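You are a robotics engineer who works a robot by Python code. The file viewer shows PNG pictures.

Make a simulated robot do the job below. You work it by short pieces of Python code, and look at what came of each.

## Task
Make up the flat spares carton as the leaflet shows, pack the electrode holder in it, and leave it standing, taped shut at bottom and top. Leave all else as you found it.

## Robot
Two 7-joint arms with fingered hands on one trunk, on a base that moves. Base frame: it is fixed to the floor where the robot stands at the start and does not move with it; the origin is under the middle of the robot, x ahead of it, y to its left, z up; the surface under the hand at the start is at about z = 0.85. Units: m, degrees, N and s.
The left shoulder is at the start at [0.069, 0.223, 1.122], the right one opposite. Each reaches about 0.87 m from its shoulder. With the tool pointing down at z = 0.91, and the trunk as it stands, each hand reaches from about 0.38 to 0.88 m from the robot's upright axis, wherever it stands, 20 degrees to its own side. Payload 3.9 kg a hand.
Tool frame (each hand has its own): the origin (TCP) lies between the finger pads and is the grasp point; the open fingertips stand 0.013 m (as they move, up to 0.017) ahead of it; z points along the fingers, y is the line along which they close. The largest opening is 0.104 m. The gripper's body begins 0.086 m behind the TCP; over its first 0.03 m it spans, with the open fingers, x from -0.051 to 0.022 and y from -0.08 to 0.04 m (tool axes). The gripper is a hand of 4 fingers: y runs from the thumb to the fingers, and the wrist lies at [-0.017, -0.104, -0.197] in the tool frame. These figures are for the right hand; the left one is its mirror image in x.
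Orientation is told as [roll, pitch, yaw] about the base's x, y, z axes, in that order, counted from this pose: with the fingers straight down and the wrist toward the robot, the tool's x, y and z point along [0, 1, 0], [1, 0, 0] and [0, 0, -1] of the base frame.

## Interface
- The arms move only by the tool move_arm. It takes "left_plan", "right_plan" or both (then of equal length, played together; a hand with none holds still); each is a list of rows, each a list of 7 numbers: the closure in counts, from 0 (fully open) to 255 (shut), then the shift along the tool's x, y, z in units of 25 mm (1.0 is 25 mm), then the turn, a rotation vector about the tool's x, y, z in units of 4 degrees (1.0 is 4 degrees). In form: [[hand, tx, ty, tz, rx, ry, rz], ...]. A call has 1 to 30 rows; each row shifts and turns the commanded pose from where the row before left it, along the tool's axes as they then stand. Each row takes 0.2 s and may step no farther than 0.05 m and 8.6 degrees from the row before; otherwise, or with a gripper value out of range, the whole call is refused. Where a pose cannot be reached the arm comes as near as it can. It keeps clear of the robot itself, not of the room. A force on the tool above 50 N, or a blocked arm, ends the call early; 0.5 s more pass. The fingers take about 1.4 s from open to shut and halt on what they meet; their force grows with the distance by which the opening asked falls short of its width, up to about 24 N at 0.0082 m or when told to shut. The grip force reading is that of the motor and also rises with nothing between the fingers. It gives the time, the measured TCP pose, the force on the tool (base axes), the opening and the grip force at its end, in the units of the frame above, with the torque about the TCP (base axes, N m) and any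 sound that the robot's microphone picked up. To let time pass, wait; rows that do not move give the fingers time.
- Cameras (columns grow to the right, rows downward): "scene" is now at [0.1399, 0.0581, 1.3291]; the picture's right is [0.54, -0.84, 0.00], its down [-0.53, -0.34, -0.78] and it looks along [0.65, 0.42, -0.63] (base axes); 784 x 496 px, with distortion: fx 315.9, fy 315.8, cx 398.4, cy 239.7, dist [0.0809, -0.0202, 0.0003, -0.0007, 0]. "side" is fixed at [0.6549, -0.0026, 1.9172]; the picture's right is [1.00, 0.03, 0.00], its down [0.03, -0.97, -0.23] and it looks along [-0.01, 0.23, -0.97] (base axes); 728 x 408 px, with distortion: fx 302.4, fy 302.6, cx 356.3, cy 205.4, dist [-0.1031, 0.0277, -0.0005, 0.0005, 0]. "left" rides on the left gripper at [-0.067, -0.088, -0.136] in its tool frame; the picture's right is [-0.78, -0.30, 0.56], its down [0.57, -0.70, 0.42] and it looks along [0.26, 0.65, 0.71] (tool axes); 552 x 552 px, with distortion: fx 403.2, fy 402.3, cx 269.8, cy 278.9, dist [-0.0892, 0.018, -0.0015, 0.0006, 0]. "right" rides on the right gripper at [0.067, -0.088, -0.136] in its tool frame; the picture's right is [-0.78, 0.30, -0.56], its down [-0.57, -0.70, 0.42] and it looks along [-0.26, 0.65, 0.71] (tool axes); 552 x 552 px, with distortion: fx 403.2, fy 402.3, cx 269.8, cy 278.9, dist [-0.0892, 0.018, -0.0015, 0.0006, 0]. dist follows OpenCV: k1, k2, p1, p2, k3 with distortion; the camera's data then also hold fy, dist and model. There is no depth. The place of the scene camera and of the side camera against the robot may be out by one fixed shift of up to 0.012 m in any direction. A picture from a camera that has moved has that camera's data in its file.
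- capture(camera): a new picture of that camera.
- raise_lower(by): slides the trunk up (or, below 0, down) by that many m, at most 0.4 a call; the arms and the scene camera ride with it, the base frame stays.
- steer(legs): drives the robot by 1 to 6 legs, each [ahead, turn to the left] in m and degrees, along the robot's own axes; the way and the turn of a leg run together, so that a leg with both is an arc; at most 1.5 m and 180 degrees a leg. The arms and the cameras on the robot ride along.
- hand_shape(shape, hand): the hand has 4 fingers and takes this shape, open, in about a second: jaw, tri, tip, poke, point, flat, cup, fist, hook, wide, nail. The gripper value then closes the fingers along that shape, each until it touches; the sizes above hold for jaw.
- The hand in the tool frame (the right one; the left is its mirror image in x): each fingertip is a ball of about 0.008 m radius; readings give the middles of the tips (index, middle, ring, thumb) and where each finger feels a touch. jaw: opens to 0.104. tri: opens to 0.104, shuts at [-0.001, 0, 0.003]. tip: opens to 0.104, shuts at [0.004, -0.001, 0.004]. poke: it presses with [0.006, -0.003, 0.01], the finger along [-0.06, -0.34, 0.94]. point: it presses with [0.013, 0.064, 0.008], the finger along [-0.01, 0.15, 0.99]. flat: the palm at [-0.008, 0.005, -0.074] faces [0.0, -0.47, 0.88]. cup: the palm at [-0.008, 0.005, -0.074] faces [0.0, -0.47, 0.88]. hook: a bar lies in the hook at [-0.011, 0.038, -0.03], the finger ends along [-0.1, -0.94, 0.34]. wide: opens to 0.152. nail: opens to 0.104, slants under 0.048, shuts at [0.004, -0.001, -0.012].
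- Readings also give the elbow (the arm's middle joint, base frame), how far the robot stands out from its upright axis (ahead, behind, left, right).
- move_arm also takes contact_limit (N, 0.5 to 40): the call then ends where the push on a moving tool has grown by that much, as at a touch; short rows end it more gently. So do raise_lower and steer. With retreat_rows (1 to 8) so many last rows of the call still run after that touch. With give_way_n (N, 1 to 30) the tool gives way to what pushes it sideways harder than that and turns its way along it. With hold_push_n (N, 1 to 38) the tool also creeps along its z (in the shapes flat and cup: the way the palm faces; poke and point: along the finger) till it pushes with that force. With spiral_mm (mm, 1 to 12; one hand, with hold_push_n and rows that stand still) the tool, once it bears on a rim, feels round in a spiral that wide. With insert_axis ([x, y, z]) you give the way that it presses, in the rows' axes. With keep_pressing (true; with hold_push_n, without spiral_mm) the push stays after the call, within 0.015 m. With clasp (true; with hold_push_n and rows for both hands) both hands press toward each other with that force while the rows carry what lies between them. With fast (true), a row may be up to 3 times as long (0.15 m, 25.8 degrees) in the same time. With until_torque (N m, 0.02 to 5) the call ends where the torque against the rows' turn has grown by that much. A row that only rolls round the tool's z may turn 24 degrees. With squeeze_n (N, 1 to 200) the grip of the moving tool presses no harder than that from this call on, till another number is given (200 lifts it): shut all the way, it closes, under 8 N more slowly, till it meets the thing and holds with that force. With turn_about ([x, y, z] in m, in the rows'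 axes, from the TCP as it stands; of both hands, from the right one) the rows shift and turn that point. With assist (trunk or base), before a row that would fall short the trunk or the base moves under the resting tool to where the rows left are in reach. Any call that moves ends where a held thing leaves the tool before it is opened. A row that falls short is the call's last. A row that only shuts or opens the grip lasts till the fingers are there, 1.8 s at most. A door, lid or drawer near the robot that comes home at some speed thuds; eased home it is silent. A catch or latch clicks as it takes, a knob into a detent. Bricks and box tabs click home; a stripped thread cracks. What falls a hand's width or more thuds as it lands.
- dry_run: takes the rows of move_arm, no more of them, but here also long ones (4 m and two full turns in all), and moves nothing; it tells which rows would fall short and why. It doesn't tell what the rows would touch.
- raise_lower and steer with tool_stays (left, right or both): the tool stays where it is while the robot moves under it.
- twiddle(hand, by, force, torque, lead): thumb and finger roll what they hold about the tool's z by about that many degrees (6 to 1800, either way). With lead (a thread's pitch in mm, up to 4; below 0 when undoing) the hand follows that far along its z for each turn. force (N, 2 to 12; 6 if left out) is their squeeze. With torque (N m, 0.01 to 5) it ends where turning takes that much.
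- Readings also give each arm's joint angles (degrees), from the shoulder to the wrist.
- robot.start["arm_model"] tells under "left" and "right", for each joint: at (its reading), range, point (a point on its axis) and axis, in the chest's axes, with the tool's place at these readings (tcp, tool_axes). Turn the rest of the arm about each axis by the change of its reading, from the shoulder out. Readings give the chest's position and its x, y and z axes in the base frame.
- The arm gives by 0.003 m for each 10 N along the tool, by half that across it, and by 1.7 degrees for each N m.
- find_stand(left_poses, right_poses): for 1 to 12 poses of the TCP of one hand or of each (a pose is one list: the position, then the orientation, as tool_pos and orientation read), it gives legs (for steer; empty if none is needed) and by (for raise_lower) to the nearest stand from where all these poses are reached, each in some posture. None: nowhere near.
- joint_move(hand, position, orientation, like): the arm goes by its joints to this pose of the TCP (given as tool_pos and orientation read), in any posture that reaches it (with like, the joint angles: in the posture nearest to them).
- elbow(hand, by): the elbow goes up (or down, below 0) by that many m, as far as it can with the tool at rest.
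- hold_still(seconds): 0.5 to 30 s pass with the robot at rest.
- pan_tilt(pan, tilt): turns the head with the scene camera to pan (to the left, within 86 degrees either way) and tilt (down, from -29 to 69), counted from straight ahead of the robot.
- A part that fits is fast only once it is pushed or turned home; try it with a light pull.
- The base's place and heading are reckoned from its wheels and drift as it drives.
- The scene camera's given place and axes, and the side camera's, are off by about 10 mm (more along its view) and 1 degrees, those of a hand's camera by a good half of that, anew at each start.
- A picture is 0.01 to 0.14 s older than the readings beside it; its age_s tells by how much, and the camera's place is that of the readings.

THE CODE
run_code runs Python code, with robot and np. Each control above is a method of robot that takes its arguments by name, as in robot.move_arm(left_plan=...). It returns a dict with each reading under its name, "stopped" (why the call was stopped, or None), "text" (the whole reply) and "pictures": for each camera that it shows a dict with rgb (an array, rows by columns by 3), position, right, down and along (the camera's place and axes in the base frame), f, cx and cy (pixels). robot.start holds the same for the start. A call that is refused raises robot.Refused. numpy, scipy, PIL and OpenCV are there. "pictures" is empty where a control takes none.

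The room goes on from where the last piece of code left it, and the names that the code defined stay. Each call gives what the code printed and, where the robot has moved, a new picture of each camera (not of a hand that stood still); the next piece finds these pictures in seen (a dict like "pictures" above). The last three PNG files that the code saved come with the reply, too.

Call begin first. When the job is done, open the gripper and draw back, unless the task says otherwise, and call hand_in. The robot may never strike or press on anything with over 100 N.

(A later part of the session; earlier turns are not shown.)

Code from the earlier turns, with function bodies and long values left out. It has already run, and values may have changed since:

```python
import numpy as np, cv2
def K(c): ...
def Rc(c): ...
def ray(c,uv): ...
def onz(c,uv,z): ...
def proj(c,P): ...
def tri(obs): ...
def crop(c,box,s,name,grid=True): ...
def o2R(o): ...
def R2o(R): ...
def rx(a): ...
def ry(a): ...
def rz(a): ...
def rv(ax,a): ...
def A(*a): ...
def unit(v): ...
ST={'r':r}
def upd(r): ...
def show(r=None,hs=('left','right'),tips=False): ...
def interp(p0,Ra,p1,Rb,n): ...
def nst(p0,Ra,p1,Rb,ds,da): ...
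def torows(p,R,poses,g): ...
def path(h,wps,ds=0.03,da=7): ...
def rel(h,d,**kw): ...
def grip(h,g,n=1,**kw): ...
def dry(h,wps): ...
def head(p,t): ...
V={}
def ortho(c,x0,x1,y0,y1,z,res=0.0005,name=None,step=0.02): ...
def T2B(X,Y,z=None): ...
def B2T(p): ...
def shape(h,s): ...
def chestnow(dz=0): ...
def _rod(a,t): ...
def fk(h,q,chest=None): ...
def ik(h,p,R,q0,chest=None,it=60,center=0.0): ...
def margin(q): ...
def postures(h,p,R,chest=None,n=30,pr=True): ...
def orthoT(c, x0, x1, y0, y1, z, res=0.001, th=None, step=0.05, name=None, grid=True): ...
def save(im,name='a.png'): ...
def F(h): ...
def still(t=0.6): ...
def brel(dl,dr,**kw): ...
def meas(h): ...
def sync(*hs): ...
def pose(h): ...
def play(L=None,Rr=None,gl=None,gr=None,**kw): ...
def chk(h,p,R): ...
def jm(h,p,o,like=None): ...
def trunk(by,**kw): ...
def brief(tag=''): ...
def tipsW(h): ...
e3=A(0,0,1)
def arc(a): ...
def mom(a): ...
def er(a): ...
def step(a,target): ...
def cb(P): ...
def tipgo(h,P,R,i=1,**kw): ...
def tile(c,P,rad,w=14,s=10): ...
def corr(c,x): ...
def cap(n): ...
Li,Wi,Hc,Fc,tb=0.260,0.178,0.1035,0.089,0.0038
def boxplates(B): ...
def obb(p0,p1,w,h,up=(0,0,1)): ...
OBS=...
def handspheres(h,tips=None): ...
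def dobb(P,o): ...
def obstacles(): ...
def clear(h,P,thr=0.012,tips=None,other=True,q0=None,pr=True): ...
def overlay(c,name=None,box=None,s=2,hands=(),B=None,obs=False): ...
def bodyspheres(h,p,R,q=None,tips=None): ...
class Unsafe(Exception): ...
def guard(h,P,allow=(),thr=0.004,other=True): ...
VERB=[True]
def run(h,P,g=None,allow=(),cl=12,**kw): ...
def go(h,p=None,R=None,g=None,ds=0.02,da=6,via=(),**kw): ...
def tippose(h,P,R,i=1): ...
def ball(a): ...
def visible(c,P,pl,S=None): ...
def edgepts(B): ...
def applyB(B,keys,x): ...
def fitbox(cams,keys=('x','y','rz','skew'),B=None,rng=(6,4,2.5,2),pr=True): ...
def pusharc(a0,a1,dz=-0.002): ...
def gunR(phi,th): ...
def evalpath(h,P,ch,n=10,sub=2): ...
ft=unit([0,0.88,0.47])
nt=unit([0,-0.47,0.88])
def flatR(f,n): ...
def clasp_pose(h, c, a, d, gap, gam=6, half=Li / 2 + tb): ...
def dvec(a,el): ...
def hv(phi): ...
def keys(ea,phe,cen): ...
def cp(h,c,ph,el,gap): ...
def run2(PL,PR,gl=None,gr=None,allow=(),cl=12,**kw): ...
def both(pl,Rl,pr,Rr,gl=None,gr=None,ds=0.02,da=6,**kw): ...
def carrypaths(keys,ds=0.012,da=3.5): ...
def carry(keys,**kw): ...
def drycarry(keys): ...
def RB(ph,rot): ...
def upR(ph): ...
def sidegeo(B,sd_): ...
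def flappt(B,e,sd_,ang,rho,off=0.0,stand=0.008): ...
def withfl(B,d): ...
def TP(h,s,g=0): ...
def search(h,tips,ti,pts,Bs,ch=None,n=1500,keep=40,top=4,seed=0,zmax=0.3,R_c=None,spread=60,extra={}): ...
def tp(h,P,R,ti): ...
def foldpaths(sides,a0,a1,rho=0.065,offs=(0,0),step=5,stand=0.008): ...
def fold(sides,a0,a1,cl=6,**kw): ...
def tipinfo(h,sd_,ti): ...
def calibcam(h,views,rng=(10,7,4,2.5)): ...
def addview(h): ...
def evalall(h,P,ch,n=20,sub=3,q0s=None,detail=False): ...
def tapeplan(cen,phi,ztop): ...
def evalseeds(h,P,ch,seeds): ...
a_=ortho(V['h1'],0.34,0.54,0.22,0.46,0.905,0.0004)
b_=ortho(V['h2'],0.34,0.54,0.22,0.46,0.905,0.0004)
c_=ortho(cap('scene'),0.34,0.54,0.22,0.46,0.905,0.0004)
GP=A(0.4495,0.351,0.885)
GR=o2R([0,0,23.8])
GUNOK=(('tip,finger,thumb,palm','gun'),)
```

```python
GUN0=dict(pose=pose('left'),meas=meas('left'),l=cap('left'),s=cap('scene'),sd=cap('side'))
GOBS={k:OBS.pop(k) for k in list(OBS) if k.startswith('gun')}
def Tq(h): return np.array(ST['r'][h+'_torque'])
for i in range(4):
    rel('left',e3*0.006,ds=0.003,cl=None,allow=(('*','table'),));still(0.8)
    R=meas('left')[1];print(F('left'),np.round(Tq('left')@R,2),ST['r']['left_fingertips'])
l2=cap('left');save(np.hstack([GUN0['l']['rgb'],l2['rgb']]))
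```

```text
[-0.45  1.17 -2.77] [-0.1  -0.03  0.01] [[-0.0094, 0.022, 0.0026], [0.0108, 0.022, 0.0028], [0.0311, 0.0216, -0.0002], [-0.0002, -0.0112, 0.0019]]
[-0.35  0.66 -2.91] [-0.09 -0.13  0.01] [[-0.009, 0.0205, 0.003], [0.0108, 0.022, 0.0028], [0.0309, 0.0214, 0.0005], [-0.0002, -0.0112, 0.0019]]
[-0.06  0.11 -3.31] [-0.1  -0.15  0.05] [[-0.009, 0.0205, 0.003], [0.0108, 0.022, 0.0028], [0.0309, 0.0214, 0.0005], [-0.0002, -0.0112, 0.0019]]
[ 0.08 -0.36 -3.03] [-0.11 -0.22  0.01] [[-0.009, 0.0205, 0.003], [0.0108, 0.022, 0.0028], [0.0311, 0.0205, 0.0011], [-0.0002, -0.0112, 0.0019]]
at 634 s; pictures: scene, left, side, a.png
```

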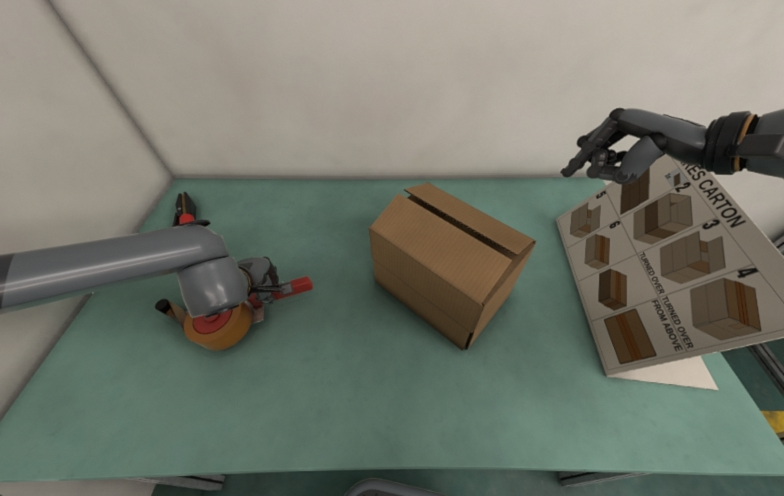

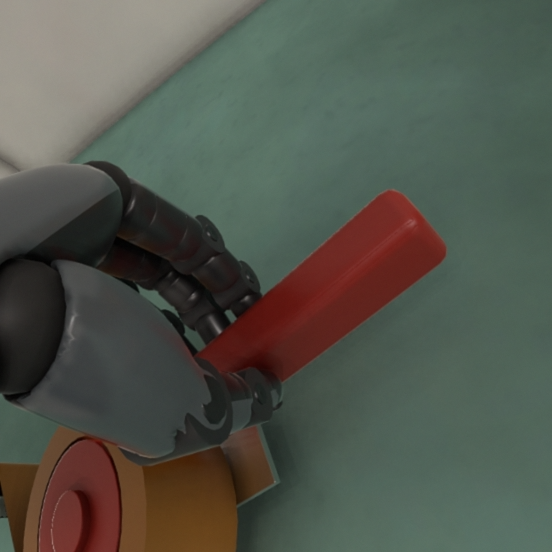

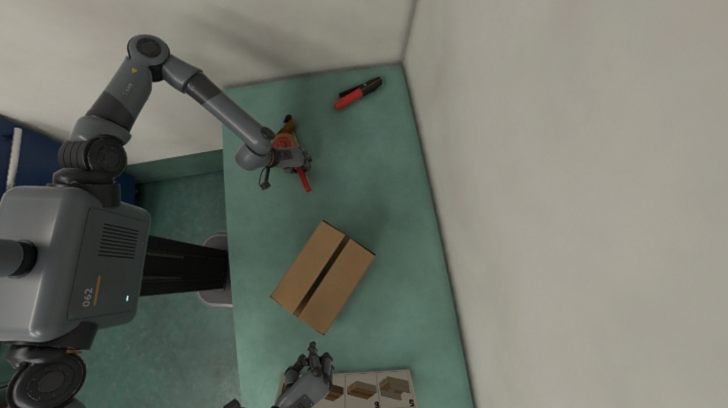

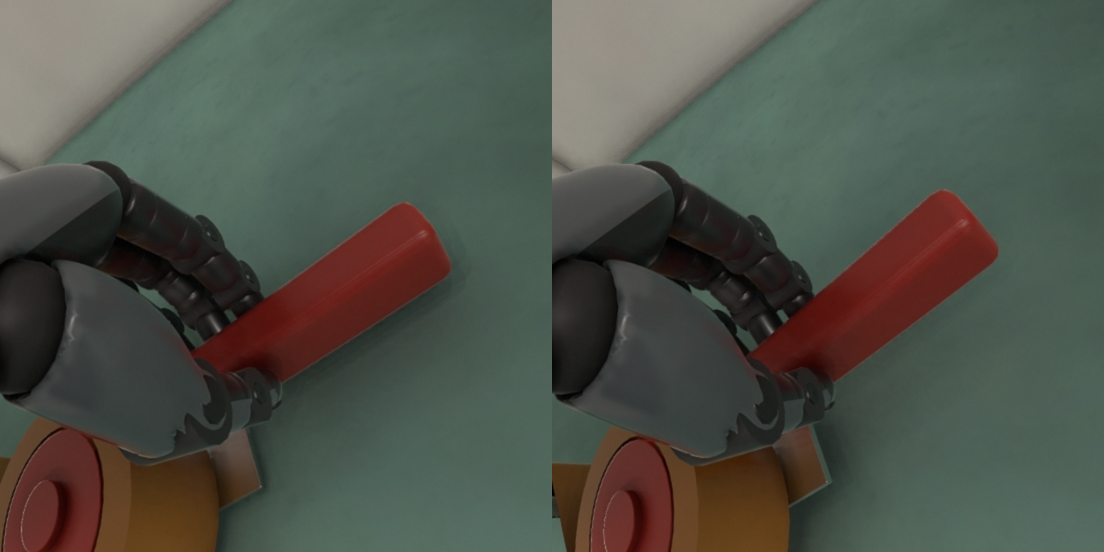

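```python
for i in range(4):
    rel('left',e3*0.009,ds=0.003,cl=None,allow=(('*','table'),));still(0.8)
    R=meas('left')[1];print(F('left'),np.round(Tq('left')@R,2),ST['r']['left_fingertips'])
l3=cap('left');save(np.hstack([GUN0['l']['rgb'],l3['rgb']]));crop(cap('scene'),(120,190,360,370),4,'b.png')
```

```text
[-0.09 -0.2  -3.18] [-0.08 -0.19  0.01] [[-0.009, 0.0205, 0.003], [0.0108, 0.022, 0.0028], [0.0315, 0.0199, 0.0001], [-0.0002, -0.0112, 0.0019]]
[ 0.2 -0.2 -3.4] [-0.09 -0.25  0.03] [[-0.009, 0.0205, 0.003], [0.0113, 0.0209, 0.0031], [0.0315, 0.0199, 0.0001], [-0.0002, -0.0112, 0.0019]]
[ 0.19  0.28 -3.47] [-0.1  -0.22  0.03] [[-0.009, 0.0205, 0.003], [0.0113, 0.0209, 0.0031], [0.0315, 0.0199, 0.0001], [-0.0002, -0.0112, 0.0019]]
[-0.2   0.45 -3.45] [-0.12 -0.23  0.01] [[-0.009, 0.0205, 0.003], [0.0113, 0.0209, 0.0031], [0.0303, 0.02, 0.0], [0.0, -0.0122, 0.0018]]
at 641 s; pictures: scene, left, side, a.png, b.png
```

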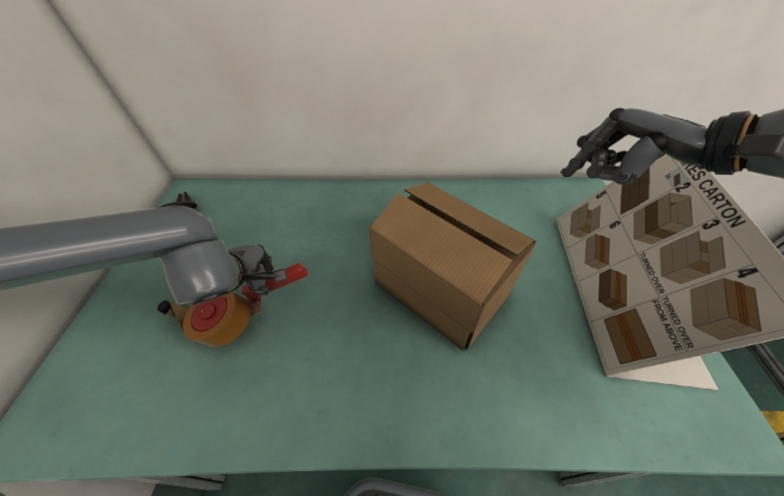

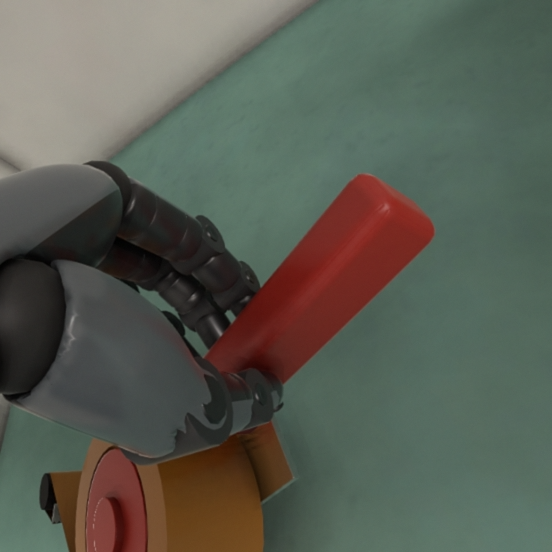

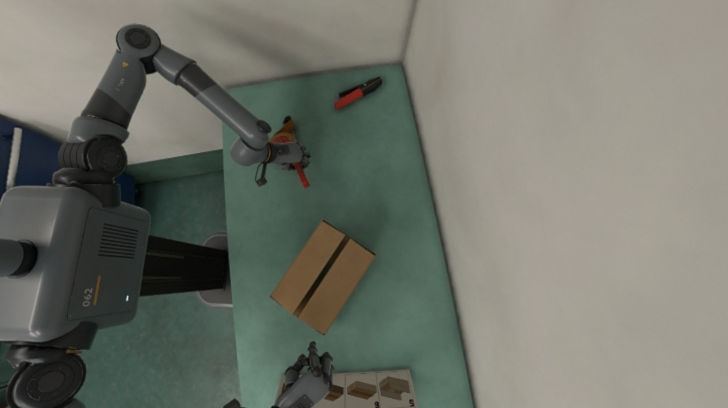

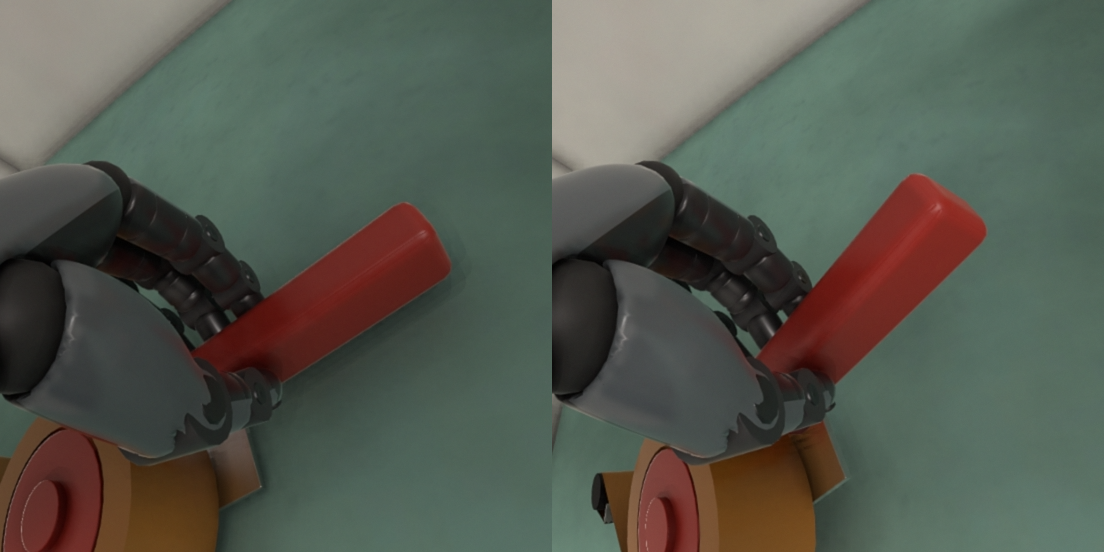

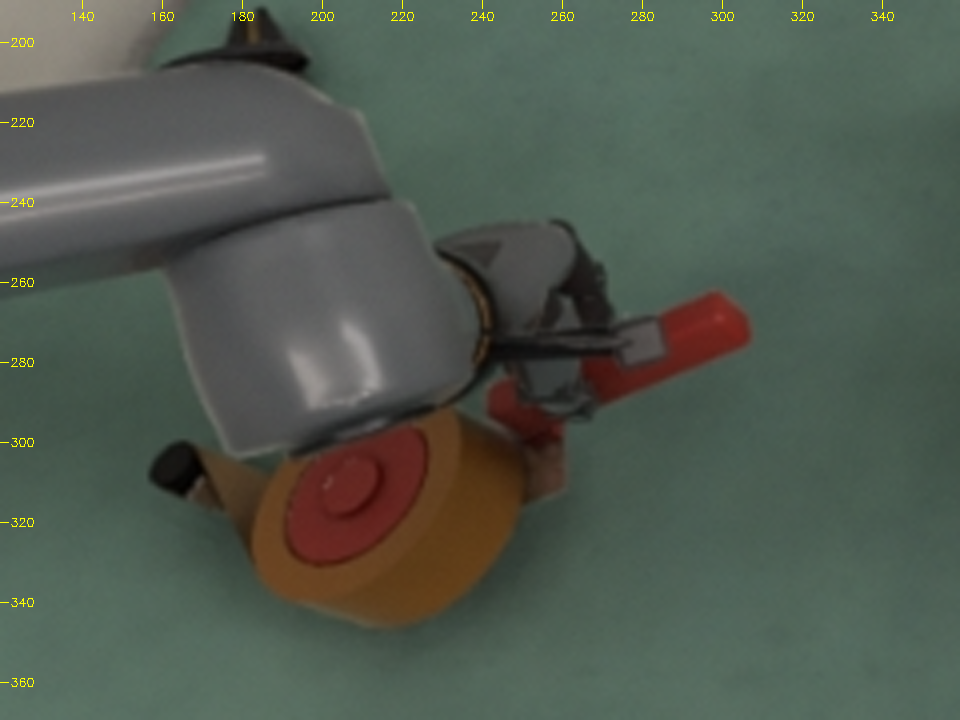

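```python
go('left',GP+e3*0.004,GR,ds=0.003,cl=6,allow=(('*','table'),));still();print(F('left'))
go('left',GP,GR,ds=0.002,cl=4,allow=(('*','table'),));still();print(F('left'))
grip('left',100,n=2);OBS.update(GOBS)
go('left',GP+e3*0.1,GR,allow=GUNOK,cl=5)
# show the hook on the right hand to the left/scene cameras
shape('right','hook')
go('right',[0.50,-0.02,1.24],[0,-10,100],cl=None)
show(hs=['right'])
```

```text
[ 1.98 -1.79  0.43]
[ 2.3  -1.69  0.72]
t 658.8 stopped: None
  right [0.4995, -0.0179, 1.2383] [0.2, -9.9, 100.0] F [-0.3, 0.8, 0.2] T [-0.02, 0.03, 0.0] gap 0.04 gf 0.0 hook q [70.6, 57.6, -56.1, 89.6, -53.8, 71.6, 121.5]
   > right joints allow a turn about the tool's z of: [40.0, -300.0]
   > stops so far: 1, the hardest at 53 N
at 659 s; pictures: scene, right, left, side
```

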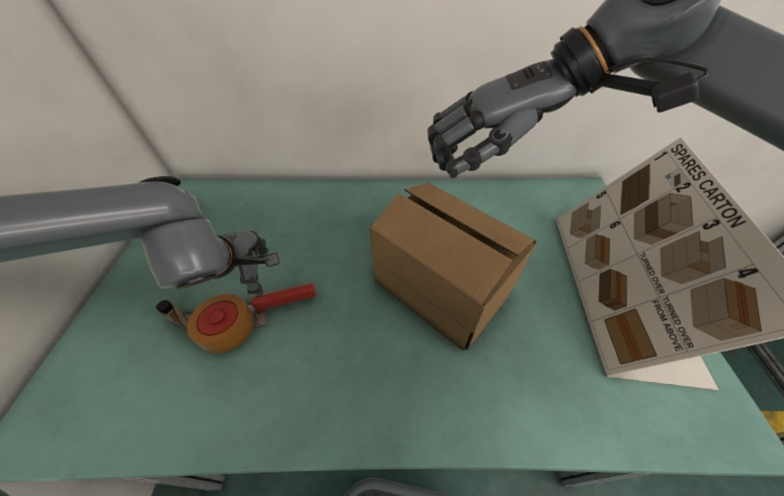

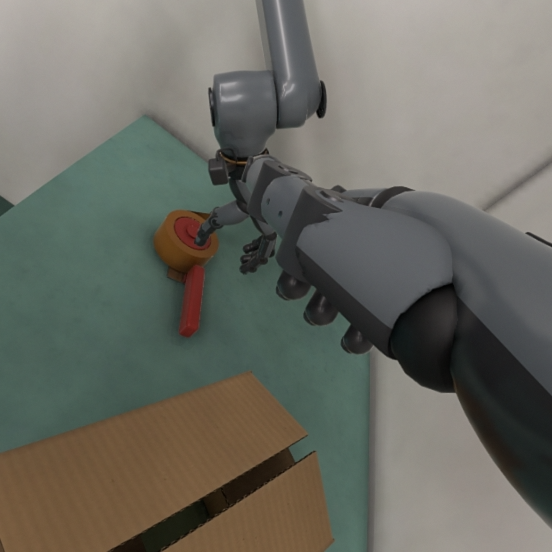

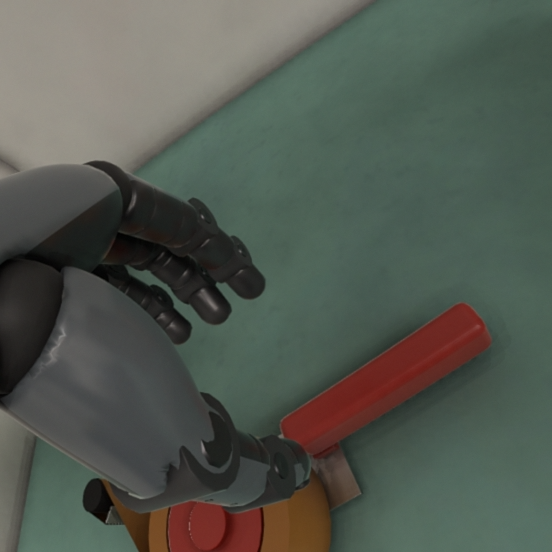

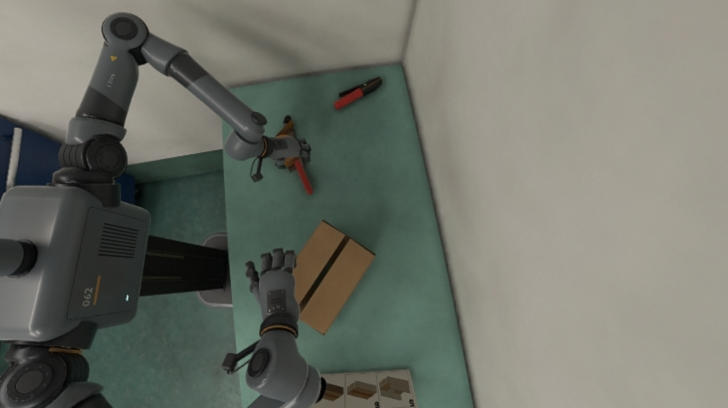

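```python
c=cap('scene');P0=A(0.46,0.03,1.26);x=unit(np.array(c['position'])-P0);y=unit(np.cross([0,0,-1],x));
if y[1]<0: y=-y
Rv=np.c_[x,y,np.cross(x,y)];print(R2o(Rv))
go('right',P0,Rv,cl=None);show(hs=['right'])
def toolview(c,h,x=0.0,res=0.0004):
    p,R=meas(h);ys=np.arange(0.09,-0.07,-res);zs_=np.arange(-0.13,0.03,res);Y,Z=np.meshgrid(ys,zs_)
    uv=proj(c,p+np.c_[np.full(Y.size,x),Y.ravel(),Z.ravel()]@R.T).astype(np.float32).reshape(*Y.shape,2)
    o=np.clip(cv2.remap(c['rgb'],uv[...,0],uv[...,1],cv2.INTER_CUBIC)*1.5,0,255).astype(np.uint8);g=o.copy()
    for v in np.arange(-0.12,0.09,0.02):
        i=int((0.09-v)/res);cv2.line(g,(i,0),(i,400),(255,255,0),1);cv2.putText(o,'%.2f'%v,(i+2,10),0,.3,(255,0,0),1)
        i=int((v+0.13)/res);cv2.line(g,(0,i),(400,i),(255,255,0),1);cv2.putText(o,'%.2f'%v,(2,i-2),0,.3,(255,0,0),1)
    return cv2.addWeighted(o,0.8,g,0.2,0)
ims=[]
for s_ in ('hook','jaw'):
    shape('right',s_);row=[]
    for g in ((0,128,255) if s_=='hook' else (128,200,255)):
        grip('right',g);still();row.append(toolview(cap('scene'),'right'))
    ims.append(np.hstack(row))
save(np.vstack(ims))
```

```text
[38.2931  0.     91.7893]
t 660.8 stopped: None
  right [0.4595, 0.0305, 1.2598] [38.4, 0.4, 91.9] F [-0.1, 0.2, 0.2] T [-0.05, -0.01, -0.03] gap 0.04 gf 0.0 hook q [81.0, 40.8, -66.8, 70.2, -41.5, 89.4, 147.7]
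   > right joints allow a turn about the tool's z of: [30.0, -50.0]
   > stops so far: 1, the hardest at 53 N
at 674 s; pictures: scene, right, side, a.png
```

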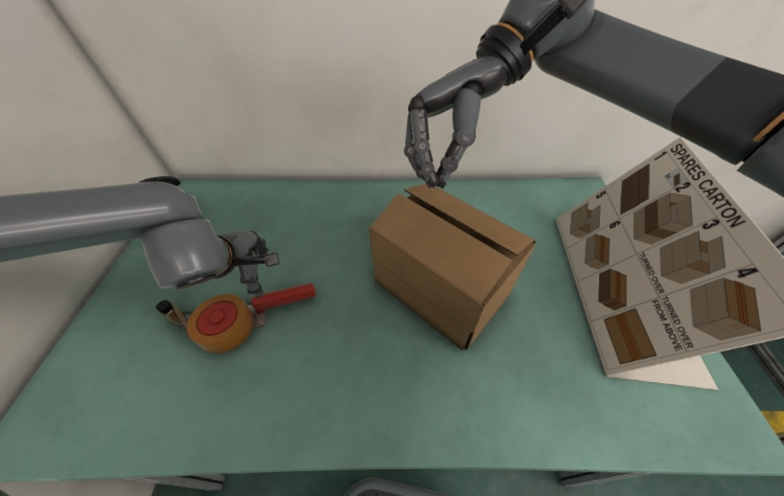

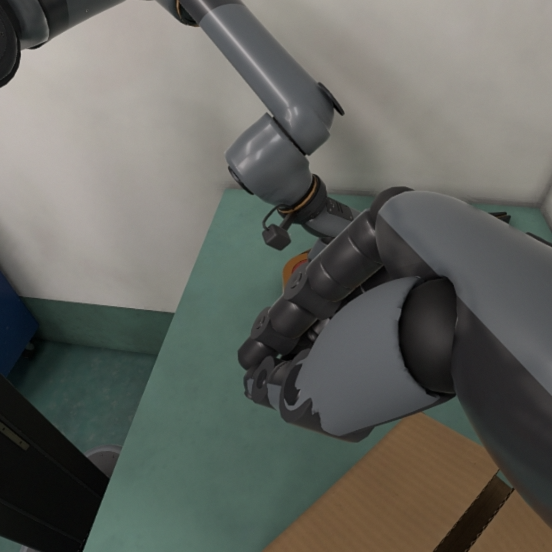

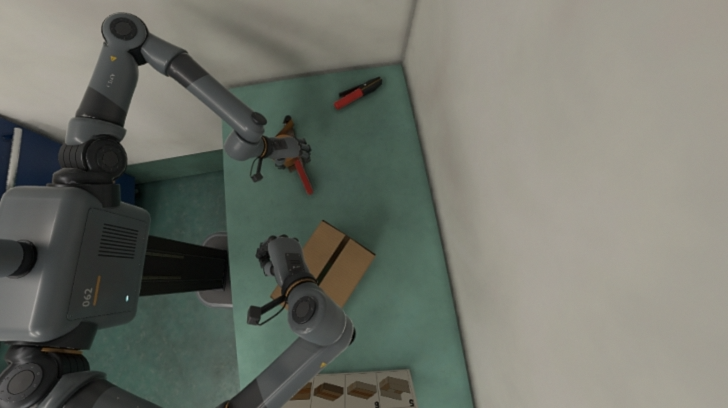

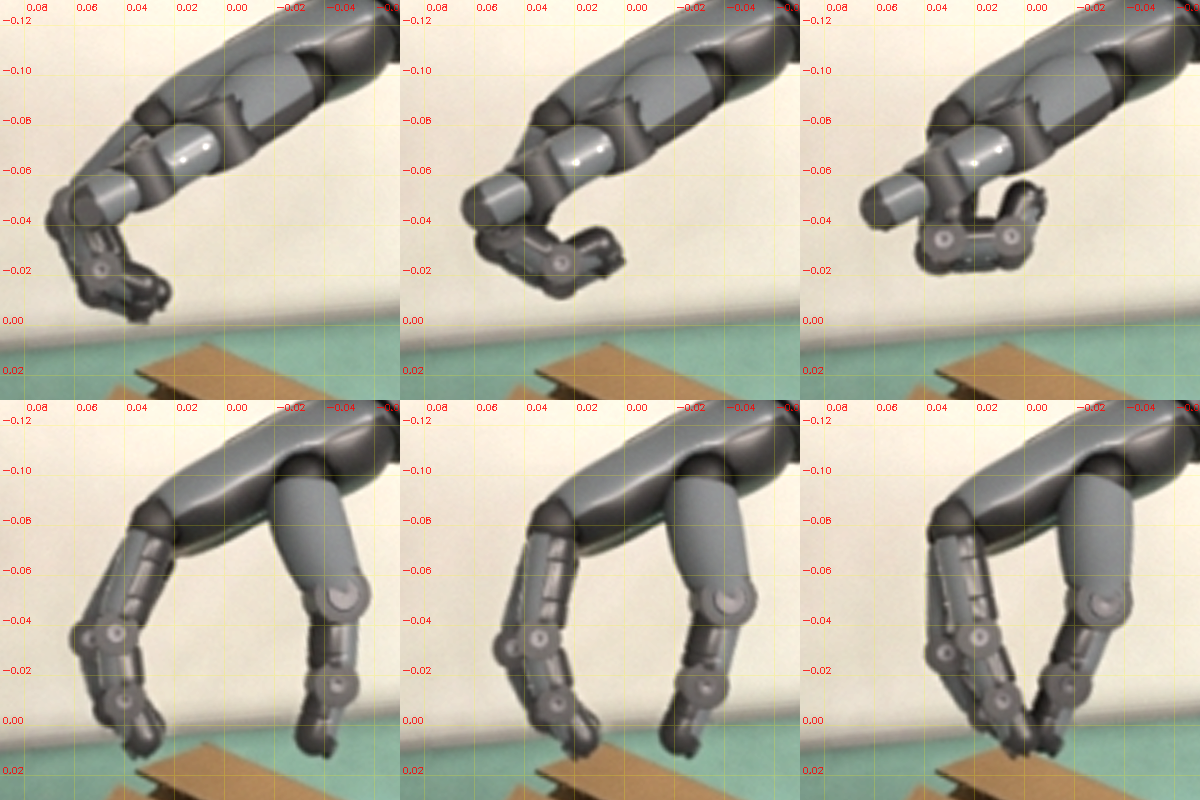

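```python
go('right',[0.50,-0.15,1.22],[0,-10,60],cl=None)
still();a_=ortho(cap('left'),0.34,0.54,0.22,0.46,0.905,0.0004);c_=ortho(cap('scene'),0.34,0.54,0.22,0.46,0.905,0.0004);s_=ortho(cap('side'),0.34,0.54,0.22,0.46,0.905,0.0004)
save(np.hstack([a_,c_,s_]))
HR=o2R([0,-28,23.8]);Hp=A(0.454,0.345,0.905);HP=Hp-HR@(ft*-0.006+nt*-0.0675)
print(HP);postures('left',HP,HR,n=60);print();o=postures('left',HP+e3*0.1,HR,n=60)
```

```text
[0.4594 0.3474 0.8375]
   [-20.  42. -30.  96. -58. -43. 110.] m46 elbow [-0.    0.4   1.11]
   [-26.  17. -10.  95. -67. -26.  91.] m40 elbow [-0.04  0.29  1.07]
   [-20.  45. -18. 112. 146.  46. -95.] m18 elbow [-0.    0.42  1.12]
   [-26.  -9.   5.  96. -59. -10.  57.] m14 elbow [-0.03  0.17  1.05]
   [ -23.  -20.   24.   96. -123.   10.  111.] m3 elbow [-0.01  0.13  1.06]

   [-30.  12.  -9. 117. -41. -34.  57.] m27 elbow [-0.06  0.27  1.07]
   [-25.  46. -23. 117. -43. -49.  92.] m27 elbow [-0.03  0.42  1.13]
   [ -6.  75. -50. 119. -36. -63. 119.] m25 elbow [0.07 0.5  1.23]
   [-19.  64. -16. 128. 162.  58. -93.] m2 elbow [0.02 0.48 1.2 ]
   [ -26.  -23.   24.  120. -156.   28.  146.] m0 elbow [-0.02  0.12  1.07]
at 677 s; pictures: scene, right, side, a.png
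```

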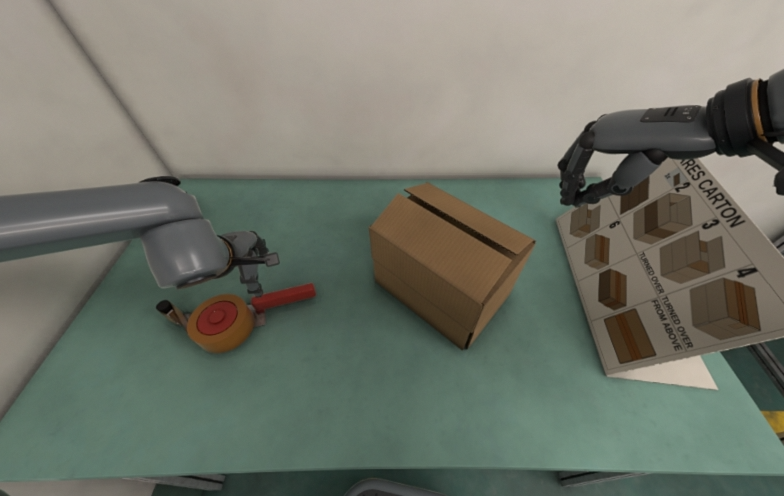

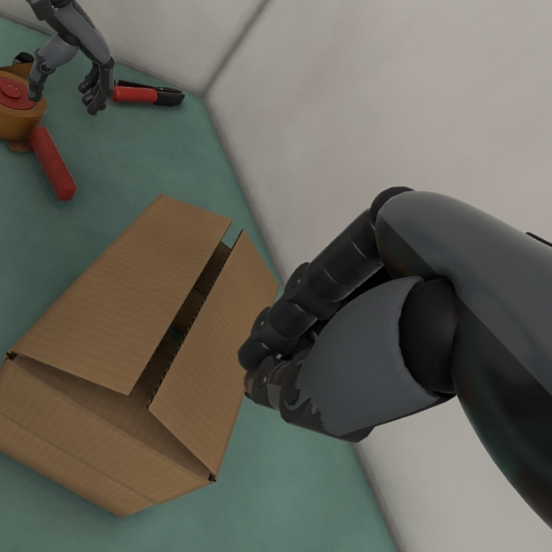

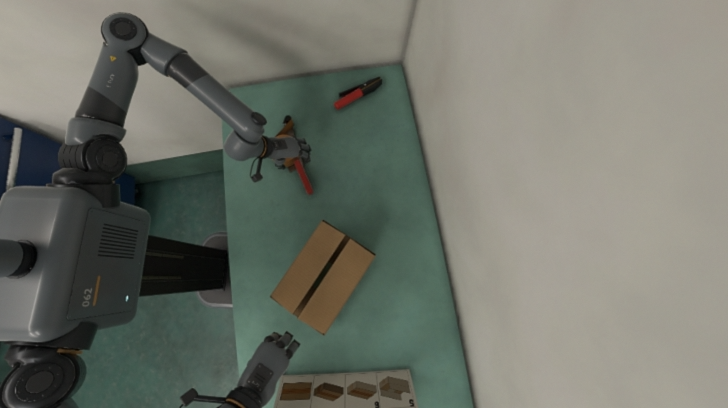

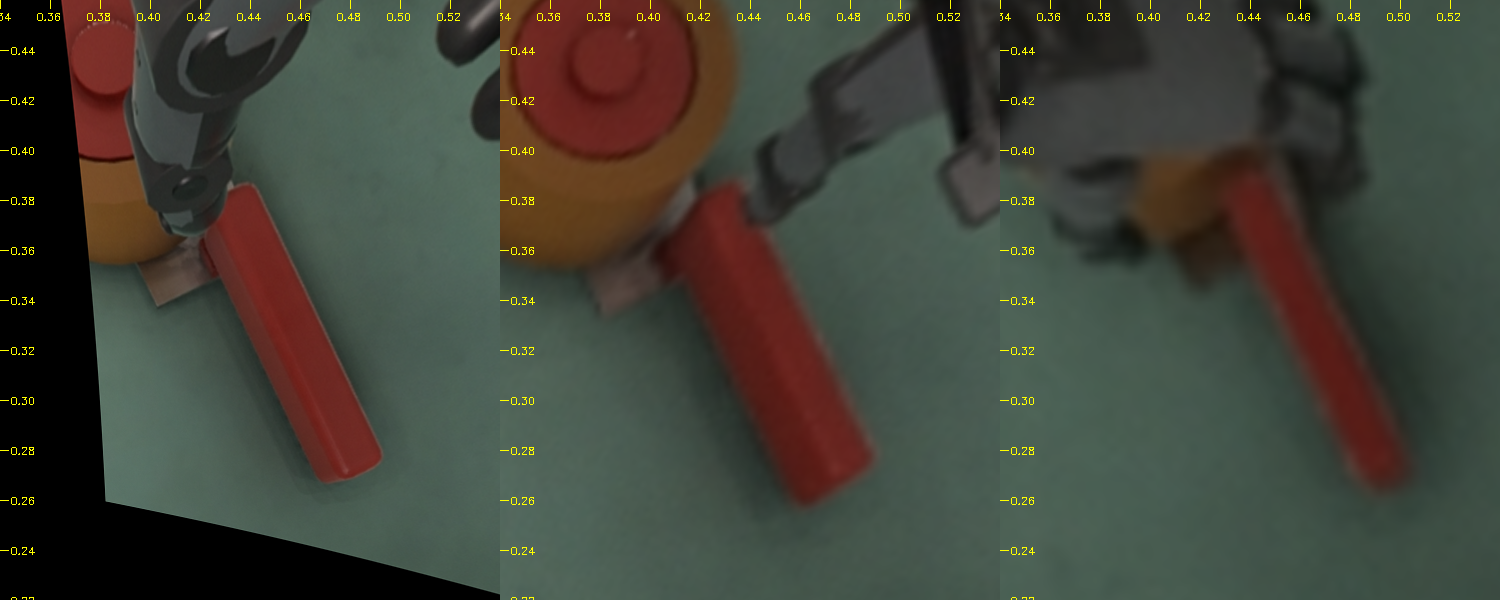

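```python
GT=dict(R=np.c_[A(1,0,0),ft,nt],p=A(0.216,0,0)+ft*0.035+nt*-0.0525)  # gun axes (u,-v,axis) and roller centre in the tool frame
def gunpose(proll,phi,th):
    Rg=gunR(phi,th);R=Rg@GT['R'].T;return np.array(proll)-R@GT['p'],R
def tapeplan(cen,phi,ztop):
    t=rz(phi)@A(1,0,0);c=A(cen[0],cen[1],ztop);h=Li/2+tb+0.012
    W=[(c-t*h-e3*0.05,72),(c-t*h+e3*0.012,65),(c+e3*0.012,55),(c+t*h+e3*0.012,42),(c+t*h-e3*0.07,42),(c+t*(h+0.02)-e3*0.07,70)]
    return [gunpose(p,phi,th) for p,th in W]
seeds=[[-10,20,-20,110,-30,-30,110],[60,60,-95,105,-30,-70,-130],[0,45,-30,110,-110,20,-120],[0,40,-20,110,90,20,20],[0,40,-20,110,140,40,-60]]
for zc in (1.33,1.46):
  for phi in (15,30,45,58):
    for cen in ((0.565,0),(0.63,0),(0.52,0.15),(0.58,0.15),(0.53,0.3)):
        o=evalseeds('left',tapeplan(cen,phi,1.046),(A(0,0,zc),np.eye(3)),seeds);b_=max(o)
        print(zc,phi,cen,[x[0] for x in o],b_[1:] if b_[0]>8 else '')
```

```text
1.33 15 (0.565, 0) [13, 0, -99, -99, -99] ([-6, -5, -57, 125, -51, -64, 132], [37, -2, -17, 79, -14, -44, 125])
1.33 15 (0.63, 0) [-99, -99, -99, -99, -99] 
1.33 15 (0.52, 0.15) [-99, -99, -99, -99, -99] 
1.33 15 (0.58, 0.15) [-1, -99, -99, -99, -99] 
1.33 15 (0.53, 0.3) [-99, -99, -99, -99, -99] 
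1.33 30 (0.565, 0) [7, -1, -99, 0, 0] 
1.33 30 (0.63, 0) [8, -99, -99, 3, 3] 
1.33 30 (0.52, 0.15) [1, -99, -99, -99, -99] 
1.33 30 (0.58, 0.15) [10, -99, -99, -99, -99] ([-9, -3, -44, 131, -52, -64, 132], [31, 2, 0, 86, -13, -46, 116])
1.33 30 (0.53, 0.3) [-99, -99, -99, -99, -99] 
1.33 45 (0.565, 0) [0, 11, -99, 2, 2] ([132, 7, -116, 113, 66, -92, -109], [92, 47, -111, 97, 18, -73, -138])
1.33 45 (0.63, 0) [3, 0, -99, 4, 4] 
1.33 45 (0.52, 0.15) [9, -99, -99, -38, -38] ([-8, -7, -53, 123, -73, -78, 147], [18, -1, -3, 103, -31, -55, 128])
1.33 45 (0.58, 0.15) [11, -1, -99, -1, -1] ([3, -8, -45, 115, -65, -78, 148], [29, -2, 3, 88, -32, -50, 129])
1.33 45 (0.53, 0.3) [0, -99, -99, -99, -99] 
1.33 58 (0.565, 0) [-35, 17, -99, -1, -1] ([130, -1, -115, 96, 78, -96, -113], [94, 47, -112, 102, 26, -87, -134])
1.33 58 (0.63, 0) [-99, 14, -99, 1, 1] ([120, 0, -117, 84, 68, -95, -122], [92, 40, -111, 84, 28, -78, -139])
1.33 58 (0.52, 0.15) [5, 5, -99, 4, 4] 
1.33 58 (0.58, 0.15) [6, 8, -99, 6, 6] 
1.33 58 (0.53, 0.3) [12, -13, -99, -99, -99] ([-7, -4, -34, 128, -67, -75, 145], [23, 1, 20, 100, -26, -51, 116])
1.46 15 (0.565, 0) [12, -78, -99, -99, -99] ([-23, -5, -50, 111, -66, -36, 147], [31, -8, -11, 62, -28, -23, 129])
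1.46 15 (0.63, 0) [-99, -99, -99, -99, -99] 
1.46 15 (0.52, 0.15) [0, -57, -1, -99, -99] 
1.46 15 (0.58, 0.15) [-99, -92, -99, -99, -99] 
1.46 15 (0.53, 0.3) [-1, 2, 4, -99, -99] 
1.46 30 (0.565, 0) [3, 9, -99, 1, 1] ([82, 17, -115, 111, 8, -106, -127], [74, 36, -108, 74, -5, -54, -134])
1.46 30 (0.63, 0) [-99, -99, -99, -99, -99] 
1.46 30 (0.52, 0.15) [11, 0, -99, -99, -99] ([-35, 2, -44, 122, -75, -37, 158], [13, -2, -2, 88, -20, -30, 118])
1.46 30 (0.58, 0.15) [16, 0, -99, -99, -99] ([-25, -4, -38, 116, -66, -37, 150], [26, -4, 5, 72, -21, -26, 117])
1.46 30 (0.53, 0.3) [-1, -1, -1, -99, -99] 
1.46 45 (0.565, 0) [-99, 16, -99, 5, 5] ([103, 0, -121, 99, 46, -103, -108], [74, 37, -108, 81, 4, -71, -134])
1.46 45 (0.63, 0) [-99, 11, 11, 8, 8] ([91, 5, -116, 88, 32, -100, -122], [74, 29, -107, 61, 8, -59, -137])
1.46 45 (0.52, 0.15) [0, 0, -99, -1, -1] 
1.46 45 (0.58, 0.15) [2, 3, -99, 1, 1] 
1.46 45 (0.53, 0.3) [9, 0, -99, -99, -99] ([-34, -5, -27, 124, -69, -36, 154], [17, 0, 19, 85, -12, -30, 107])
1.46 58 (0.565, 0) [-99, -1, -1, 2, 2] 
1.46 58 (0.63, 0) [-99, 13, 7, 2, 2] ([88, -6, -113, 67, 41, -102, -126], [74, 30, -107, 67, 15, -74, -135])
1.46 58 (0.52, 0.15) [-99, -15, -99, -1, -1] 
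1.46 58 (0.58, 0.15) [-77, -1, -99, 6, 6] 
1.46 58 (0.53, 0.3) [3, 2, -99, -99, -99]
at 677 s; pictures: none, as the robot has not moved
```

```python
seeds2=seeds+[[40,70,-80,90,-90,30,-120],[30,60,-60,100,100,-40,40],[30,60,-60,100,-100,60,-90]]
for zc in (1.33,1.46):
  for phi in (-100,-77,-55,-32):
    for cen in ((0.42,-0.05),(0.42,0.1),(0.5,0.0),(0.5,0.15)):
        o=evalseeds('left',tapeplan(cen,phi,1.046),(A(0,0,zc),np.eye(3)),seeds2);b_=max(o)
        print(zc,phi,cen,[x[0] for x in o],b_[1:] if b_[0]>8 else '')
```

```text
1.33 -100 (0.42, -0.05) [19, 4, 6, 19, 19, 6, 19, 6] ([34, 47, -22, 105, 135, -94, 31], [52, 11, -47, 94, 108, -67, 44])
1.33 -100 (0.42, 0.1) [2, -72, -77, 2, 5, -77, 5, -77] 
1.33 -100 (0.5, 0.0) [9, 2, -1, 9, 9, -1, 9, -1] ([47, 47, -27, 81, 137, -104, 22], [55, 12, -39, 81, 113, -79, 35])
1.33 -100 (0.5, 0.15) [0, -1, -99, 0, 0, -99, 0, -99] 
1.33 -77 (0.42, -0.05) [-99, 5, 21, 9, 9, 21, 9, 21] ([10, 38, -12, 113, -68, 83, -150], [51, 12, -50, 75, -73, 52, -147])
1.33 -77 (0.42, 0.1) [-99, -99, 10, 18, -99, 10, 18, 10] ([-2, 54, 15, 120, 136, -93, 35], [36, 33, -35, 114, 103, -61, 53])
1.33 -77 (0.5, 0.0) [-99, 3, 12, 22, 22, 12, 22, 12] ([20, 49, -7, 113, 126, -82, 39], [53, 15, -38, 83, 101, -62, 46])
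1.33 -77 (0.5, 0.15) [-99, -90, 2, 14, 14, 2, 14, 2] ([15, 59, 5, 98, 137, -99, 28], [41, 30, -26, 96, 109, -73, 43])
1.33 -55 (0.42, -0.05) [-99, 0, 9, -99, -99, 9, -99, 9] ([-8, 44, -9, 134, -81, 58, -137], [54, 22, -55, 80, -79, 32, -130])
1.33 -55 (0.42, 0.1) [-99, -99, 15, -1, -1, 15, -1, 15] ([-18, 34, 18, 125, -68, 86, -150], [35, 35, -37, 94, -77, 47, -138])
1.33 -55 (0.5, 0.0) [-99, 2, 8, 4, 4, 8, 4, 8] 
1.33 -55 (0.5, 0.15) [-99, -99, 17, 16, -99, 17, 16, 17] ([-4, 41, 15, 106, -65, 89, -153], [39, 30, -28, 76, -73, 59, -149])
1.33 -32 (0.42, -0.05) [-99, -99, -99, -99, -99, -99, -99, -99] 
1.33 -32 (0.42, 0.1) [-99, -99, -99, -99, -99, -99, -99, -99] 
1.33 -32 (0.5, 0.0) [-99, 1, 3, -99, -99, 3, -99, 3] 
1.33 -32 (0.5, 0.15) [-99, -99, 13, -99, -99, 13, -99, 13] ([-22, 32, 20, 129, -79, 68, -140], [39, 39, -32, 80, -78, 38, -135])
1.46 -100 (0.42, -0.05) [-1, 0, -99, -1, 14, -99, 14, -99] ([31, 45, -35, 95, 128, -91, 13], [44, 7, -53, 81, 106, -67, 27])
1.46 -100 (0.42, 0.1) [7, -1, -99, 7, 9, -99, 9, -99] ([29, 60, -32, 87, 138, -104, 1], [32, 28, -45, 101, 111, -76, 25])
1.46 -100 (0.5, 0.0) [-1, 3, -99, -1, 10, -99, 10, -99] ([44, 41, -36, 69, 130, -103, 5], [50, 7, -45, 66, 110, -79, 18])
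1.46 -100 (0.5, 0.15) [0, -1, -99, 0, -1, -99, -1, -99] 
1.46 -77 (0.42, -0.05) [-72, 1, 1, 14, 14, 1, 14, 1] ([7, 52, -22, 121, 119, -67, 25], [43, 11, -53, 84, 97, -48, 39])
1.46 -77 (0.42, 0.1) [5, -90, -99, 5, 22, -99, 22, -99] ([-5, 54, -1, 111, 128, -89, 15], [28, 27, -40, 102, 101, -61, 35])
1.46 -77 (0.5, 0.0) [-99, -99, -99, -99, -99, -99, -99, -99] 
1.46 -77 (0.5, 0.15) [-1, -1, -99, -1, 16, -99, 16, -99] ([13, 55, -8, 88, 130, -97, 10], [35, 24, -31, 83, 106, -73, 26])
1.46 -55 (0.42, -0.05) [-1, 6, 8, -18, -18, 8, -18, 8] 
1.46 -55 (0.42, 0.1) [4, -99, 0, 2, 2, 0, 2, 0] 
1.46 -55 (0.5, 0.0) [-99, -99, -99, -99, -99, -99, -99, -99] 
1.46 -55 (0.5, 0.15) [-88, -1, -1, 21, 21, -1, 21, -1] ([-12, 43, 11, 115, 116, -80, 25], [31, 24, -27, 85, 95, -57, 36])
1.46 -32 (0.42, -0.05) [-99, -1, 0, -99, -99, -1, -99, 0] 
1.46 -32 (0.42, 0.1) [-1, 0, 0, -99, -99, 0, -99, 0] 
1.46 -32 (0.5, 0.0) [-99, -99, -99, -99, -99, -99, -99, -99] 
1.46 -32 (0.5, 0.15) [-99, 0, 6, -1, -1, 6, -1, 6]
at 677 s; pictures: none, as the robot has not moved
```

```python
GOBS['gun handle']=obb([0.4325,0.382,0.89],[0.483,0.274,0.89],0.021,0.03);GOBS['gun roll']=obb([0.383,0.383,0.885],[0.383,0.49,0.885],0.09,0.068);OBS.update(GOBS)
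HR=o2R([0,-28,25.2]);Hp=A(0.4525,0.339,0.905);HP=Hp-HR@(ft*-0.006+nt*-0.0675)
go('left',[0.50,0.30,1.16],[0,-10,0],cl=None)
shape('left','hook')
o=postures('left',[0.52,0.28,1.12],[0,-28,-15],n=40)
```

```text
[ -25.   97.   14.  124. -133.   18. -131.] m20 elbow [0.07 0.51 1.36]
   [  -3.    7.   29.  125. -133.   71.  147.] m19 elbow [0.08 0.27 1.04]
   [ 26. 112. -59. 127. -45. -17. 142.] m17 elbow [0.09 0.5  1.42]
   [-25.  91.  -4. 131.  -5. -20.  86.] m13 elbow [0.05 0.51 1.33]
   [-20.  68.  -1. 137.  23. -33.  43.] m7 elbow [0.03 0.49 1.22]
   [ -9.  21.   7. 139.  31. -63.  -2.] m5 elbow [0.05 0.33 1.06]
at 682 s; pictures: scene, left, side
```

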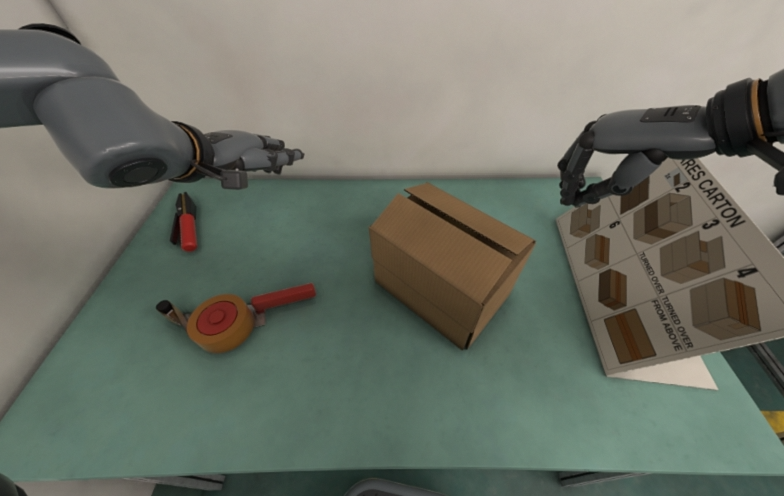

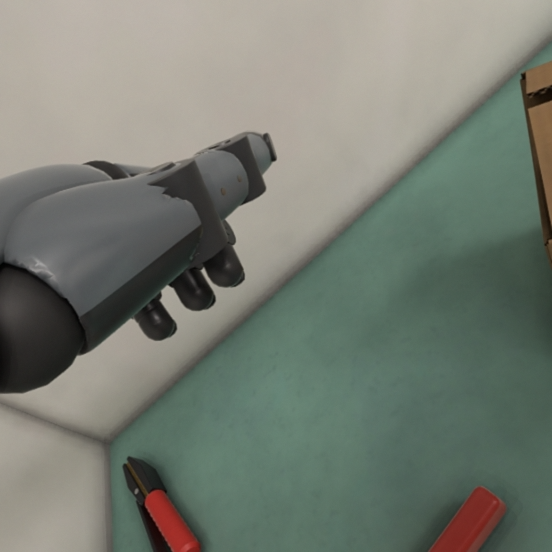

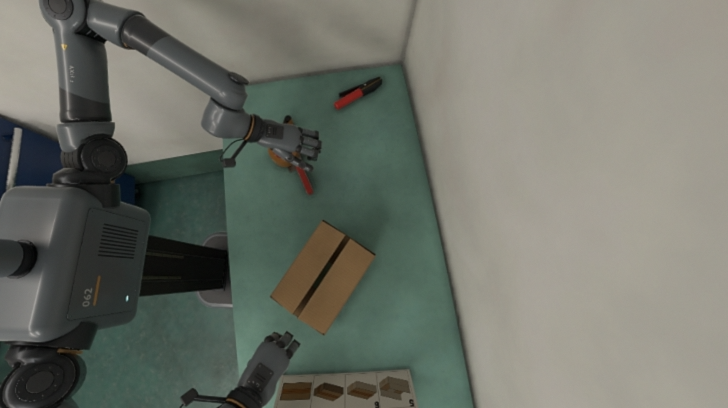

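```python
jm('left',[0.52,0.33,1.10],HR,[-20,55,-25,120,-30,-65,90]);show(hs=['left'])
VERB[0]=True
go('left',HP+e3*0.09,HR,cl=None)
go('left',HP+e3*0.03,HR,cl=4,allow=GUNOK);still();show(hs=['left'],tips=True)
head(38,55)
crop(cap('scene'),(280,160,520,340),4,'a.png')
```

```text
t 686.2 stopped: None
  left [0.5195, 0.3296, 1.1] [-0.1, -28.0, 25.2] F [0.6, 0.9, -0.4] T [0.02, -0.01, 0.02] gap 0.0397 gf 0.0 hook q [-7.6, 54.9, -18.8, 133.7, -14.1, -73.0, 74.0]
   > stops so far: 1, the hardest at 53 N
  near left {('thumb', 'gun handle'): (0.01, 2)}
t 692.6 stopped: None
  left [0.4572, 0.3417, 0.8679] [0.2, -28.0, 25.2] F [-0.4, 0.4, 0.0] T [-0.01, -0.03, 0.0] gap 0.0397 gf 0.1 hook q [-21.5, 42.9, -29.3, 103.8, -53.2, -47.5, 104.0]
    tips [[-0.0098, 0.0347, -0.0159], [0.0113, 0.0371, -0.0096], [0.0332, 0.0321, -0.0152], [-0.0496, 0.0478, -0.0418]]
   > left_mean force: [0.09, -0.03, -0.26]
   > right_mean force: [0.18, 0.0, -0.07]
   > stops so far: 1, the hardest at 53 N
at 694 s; pictures: scene, left, side, a.png
```

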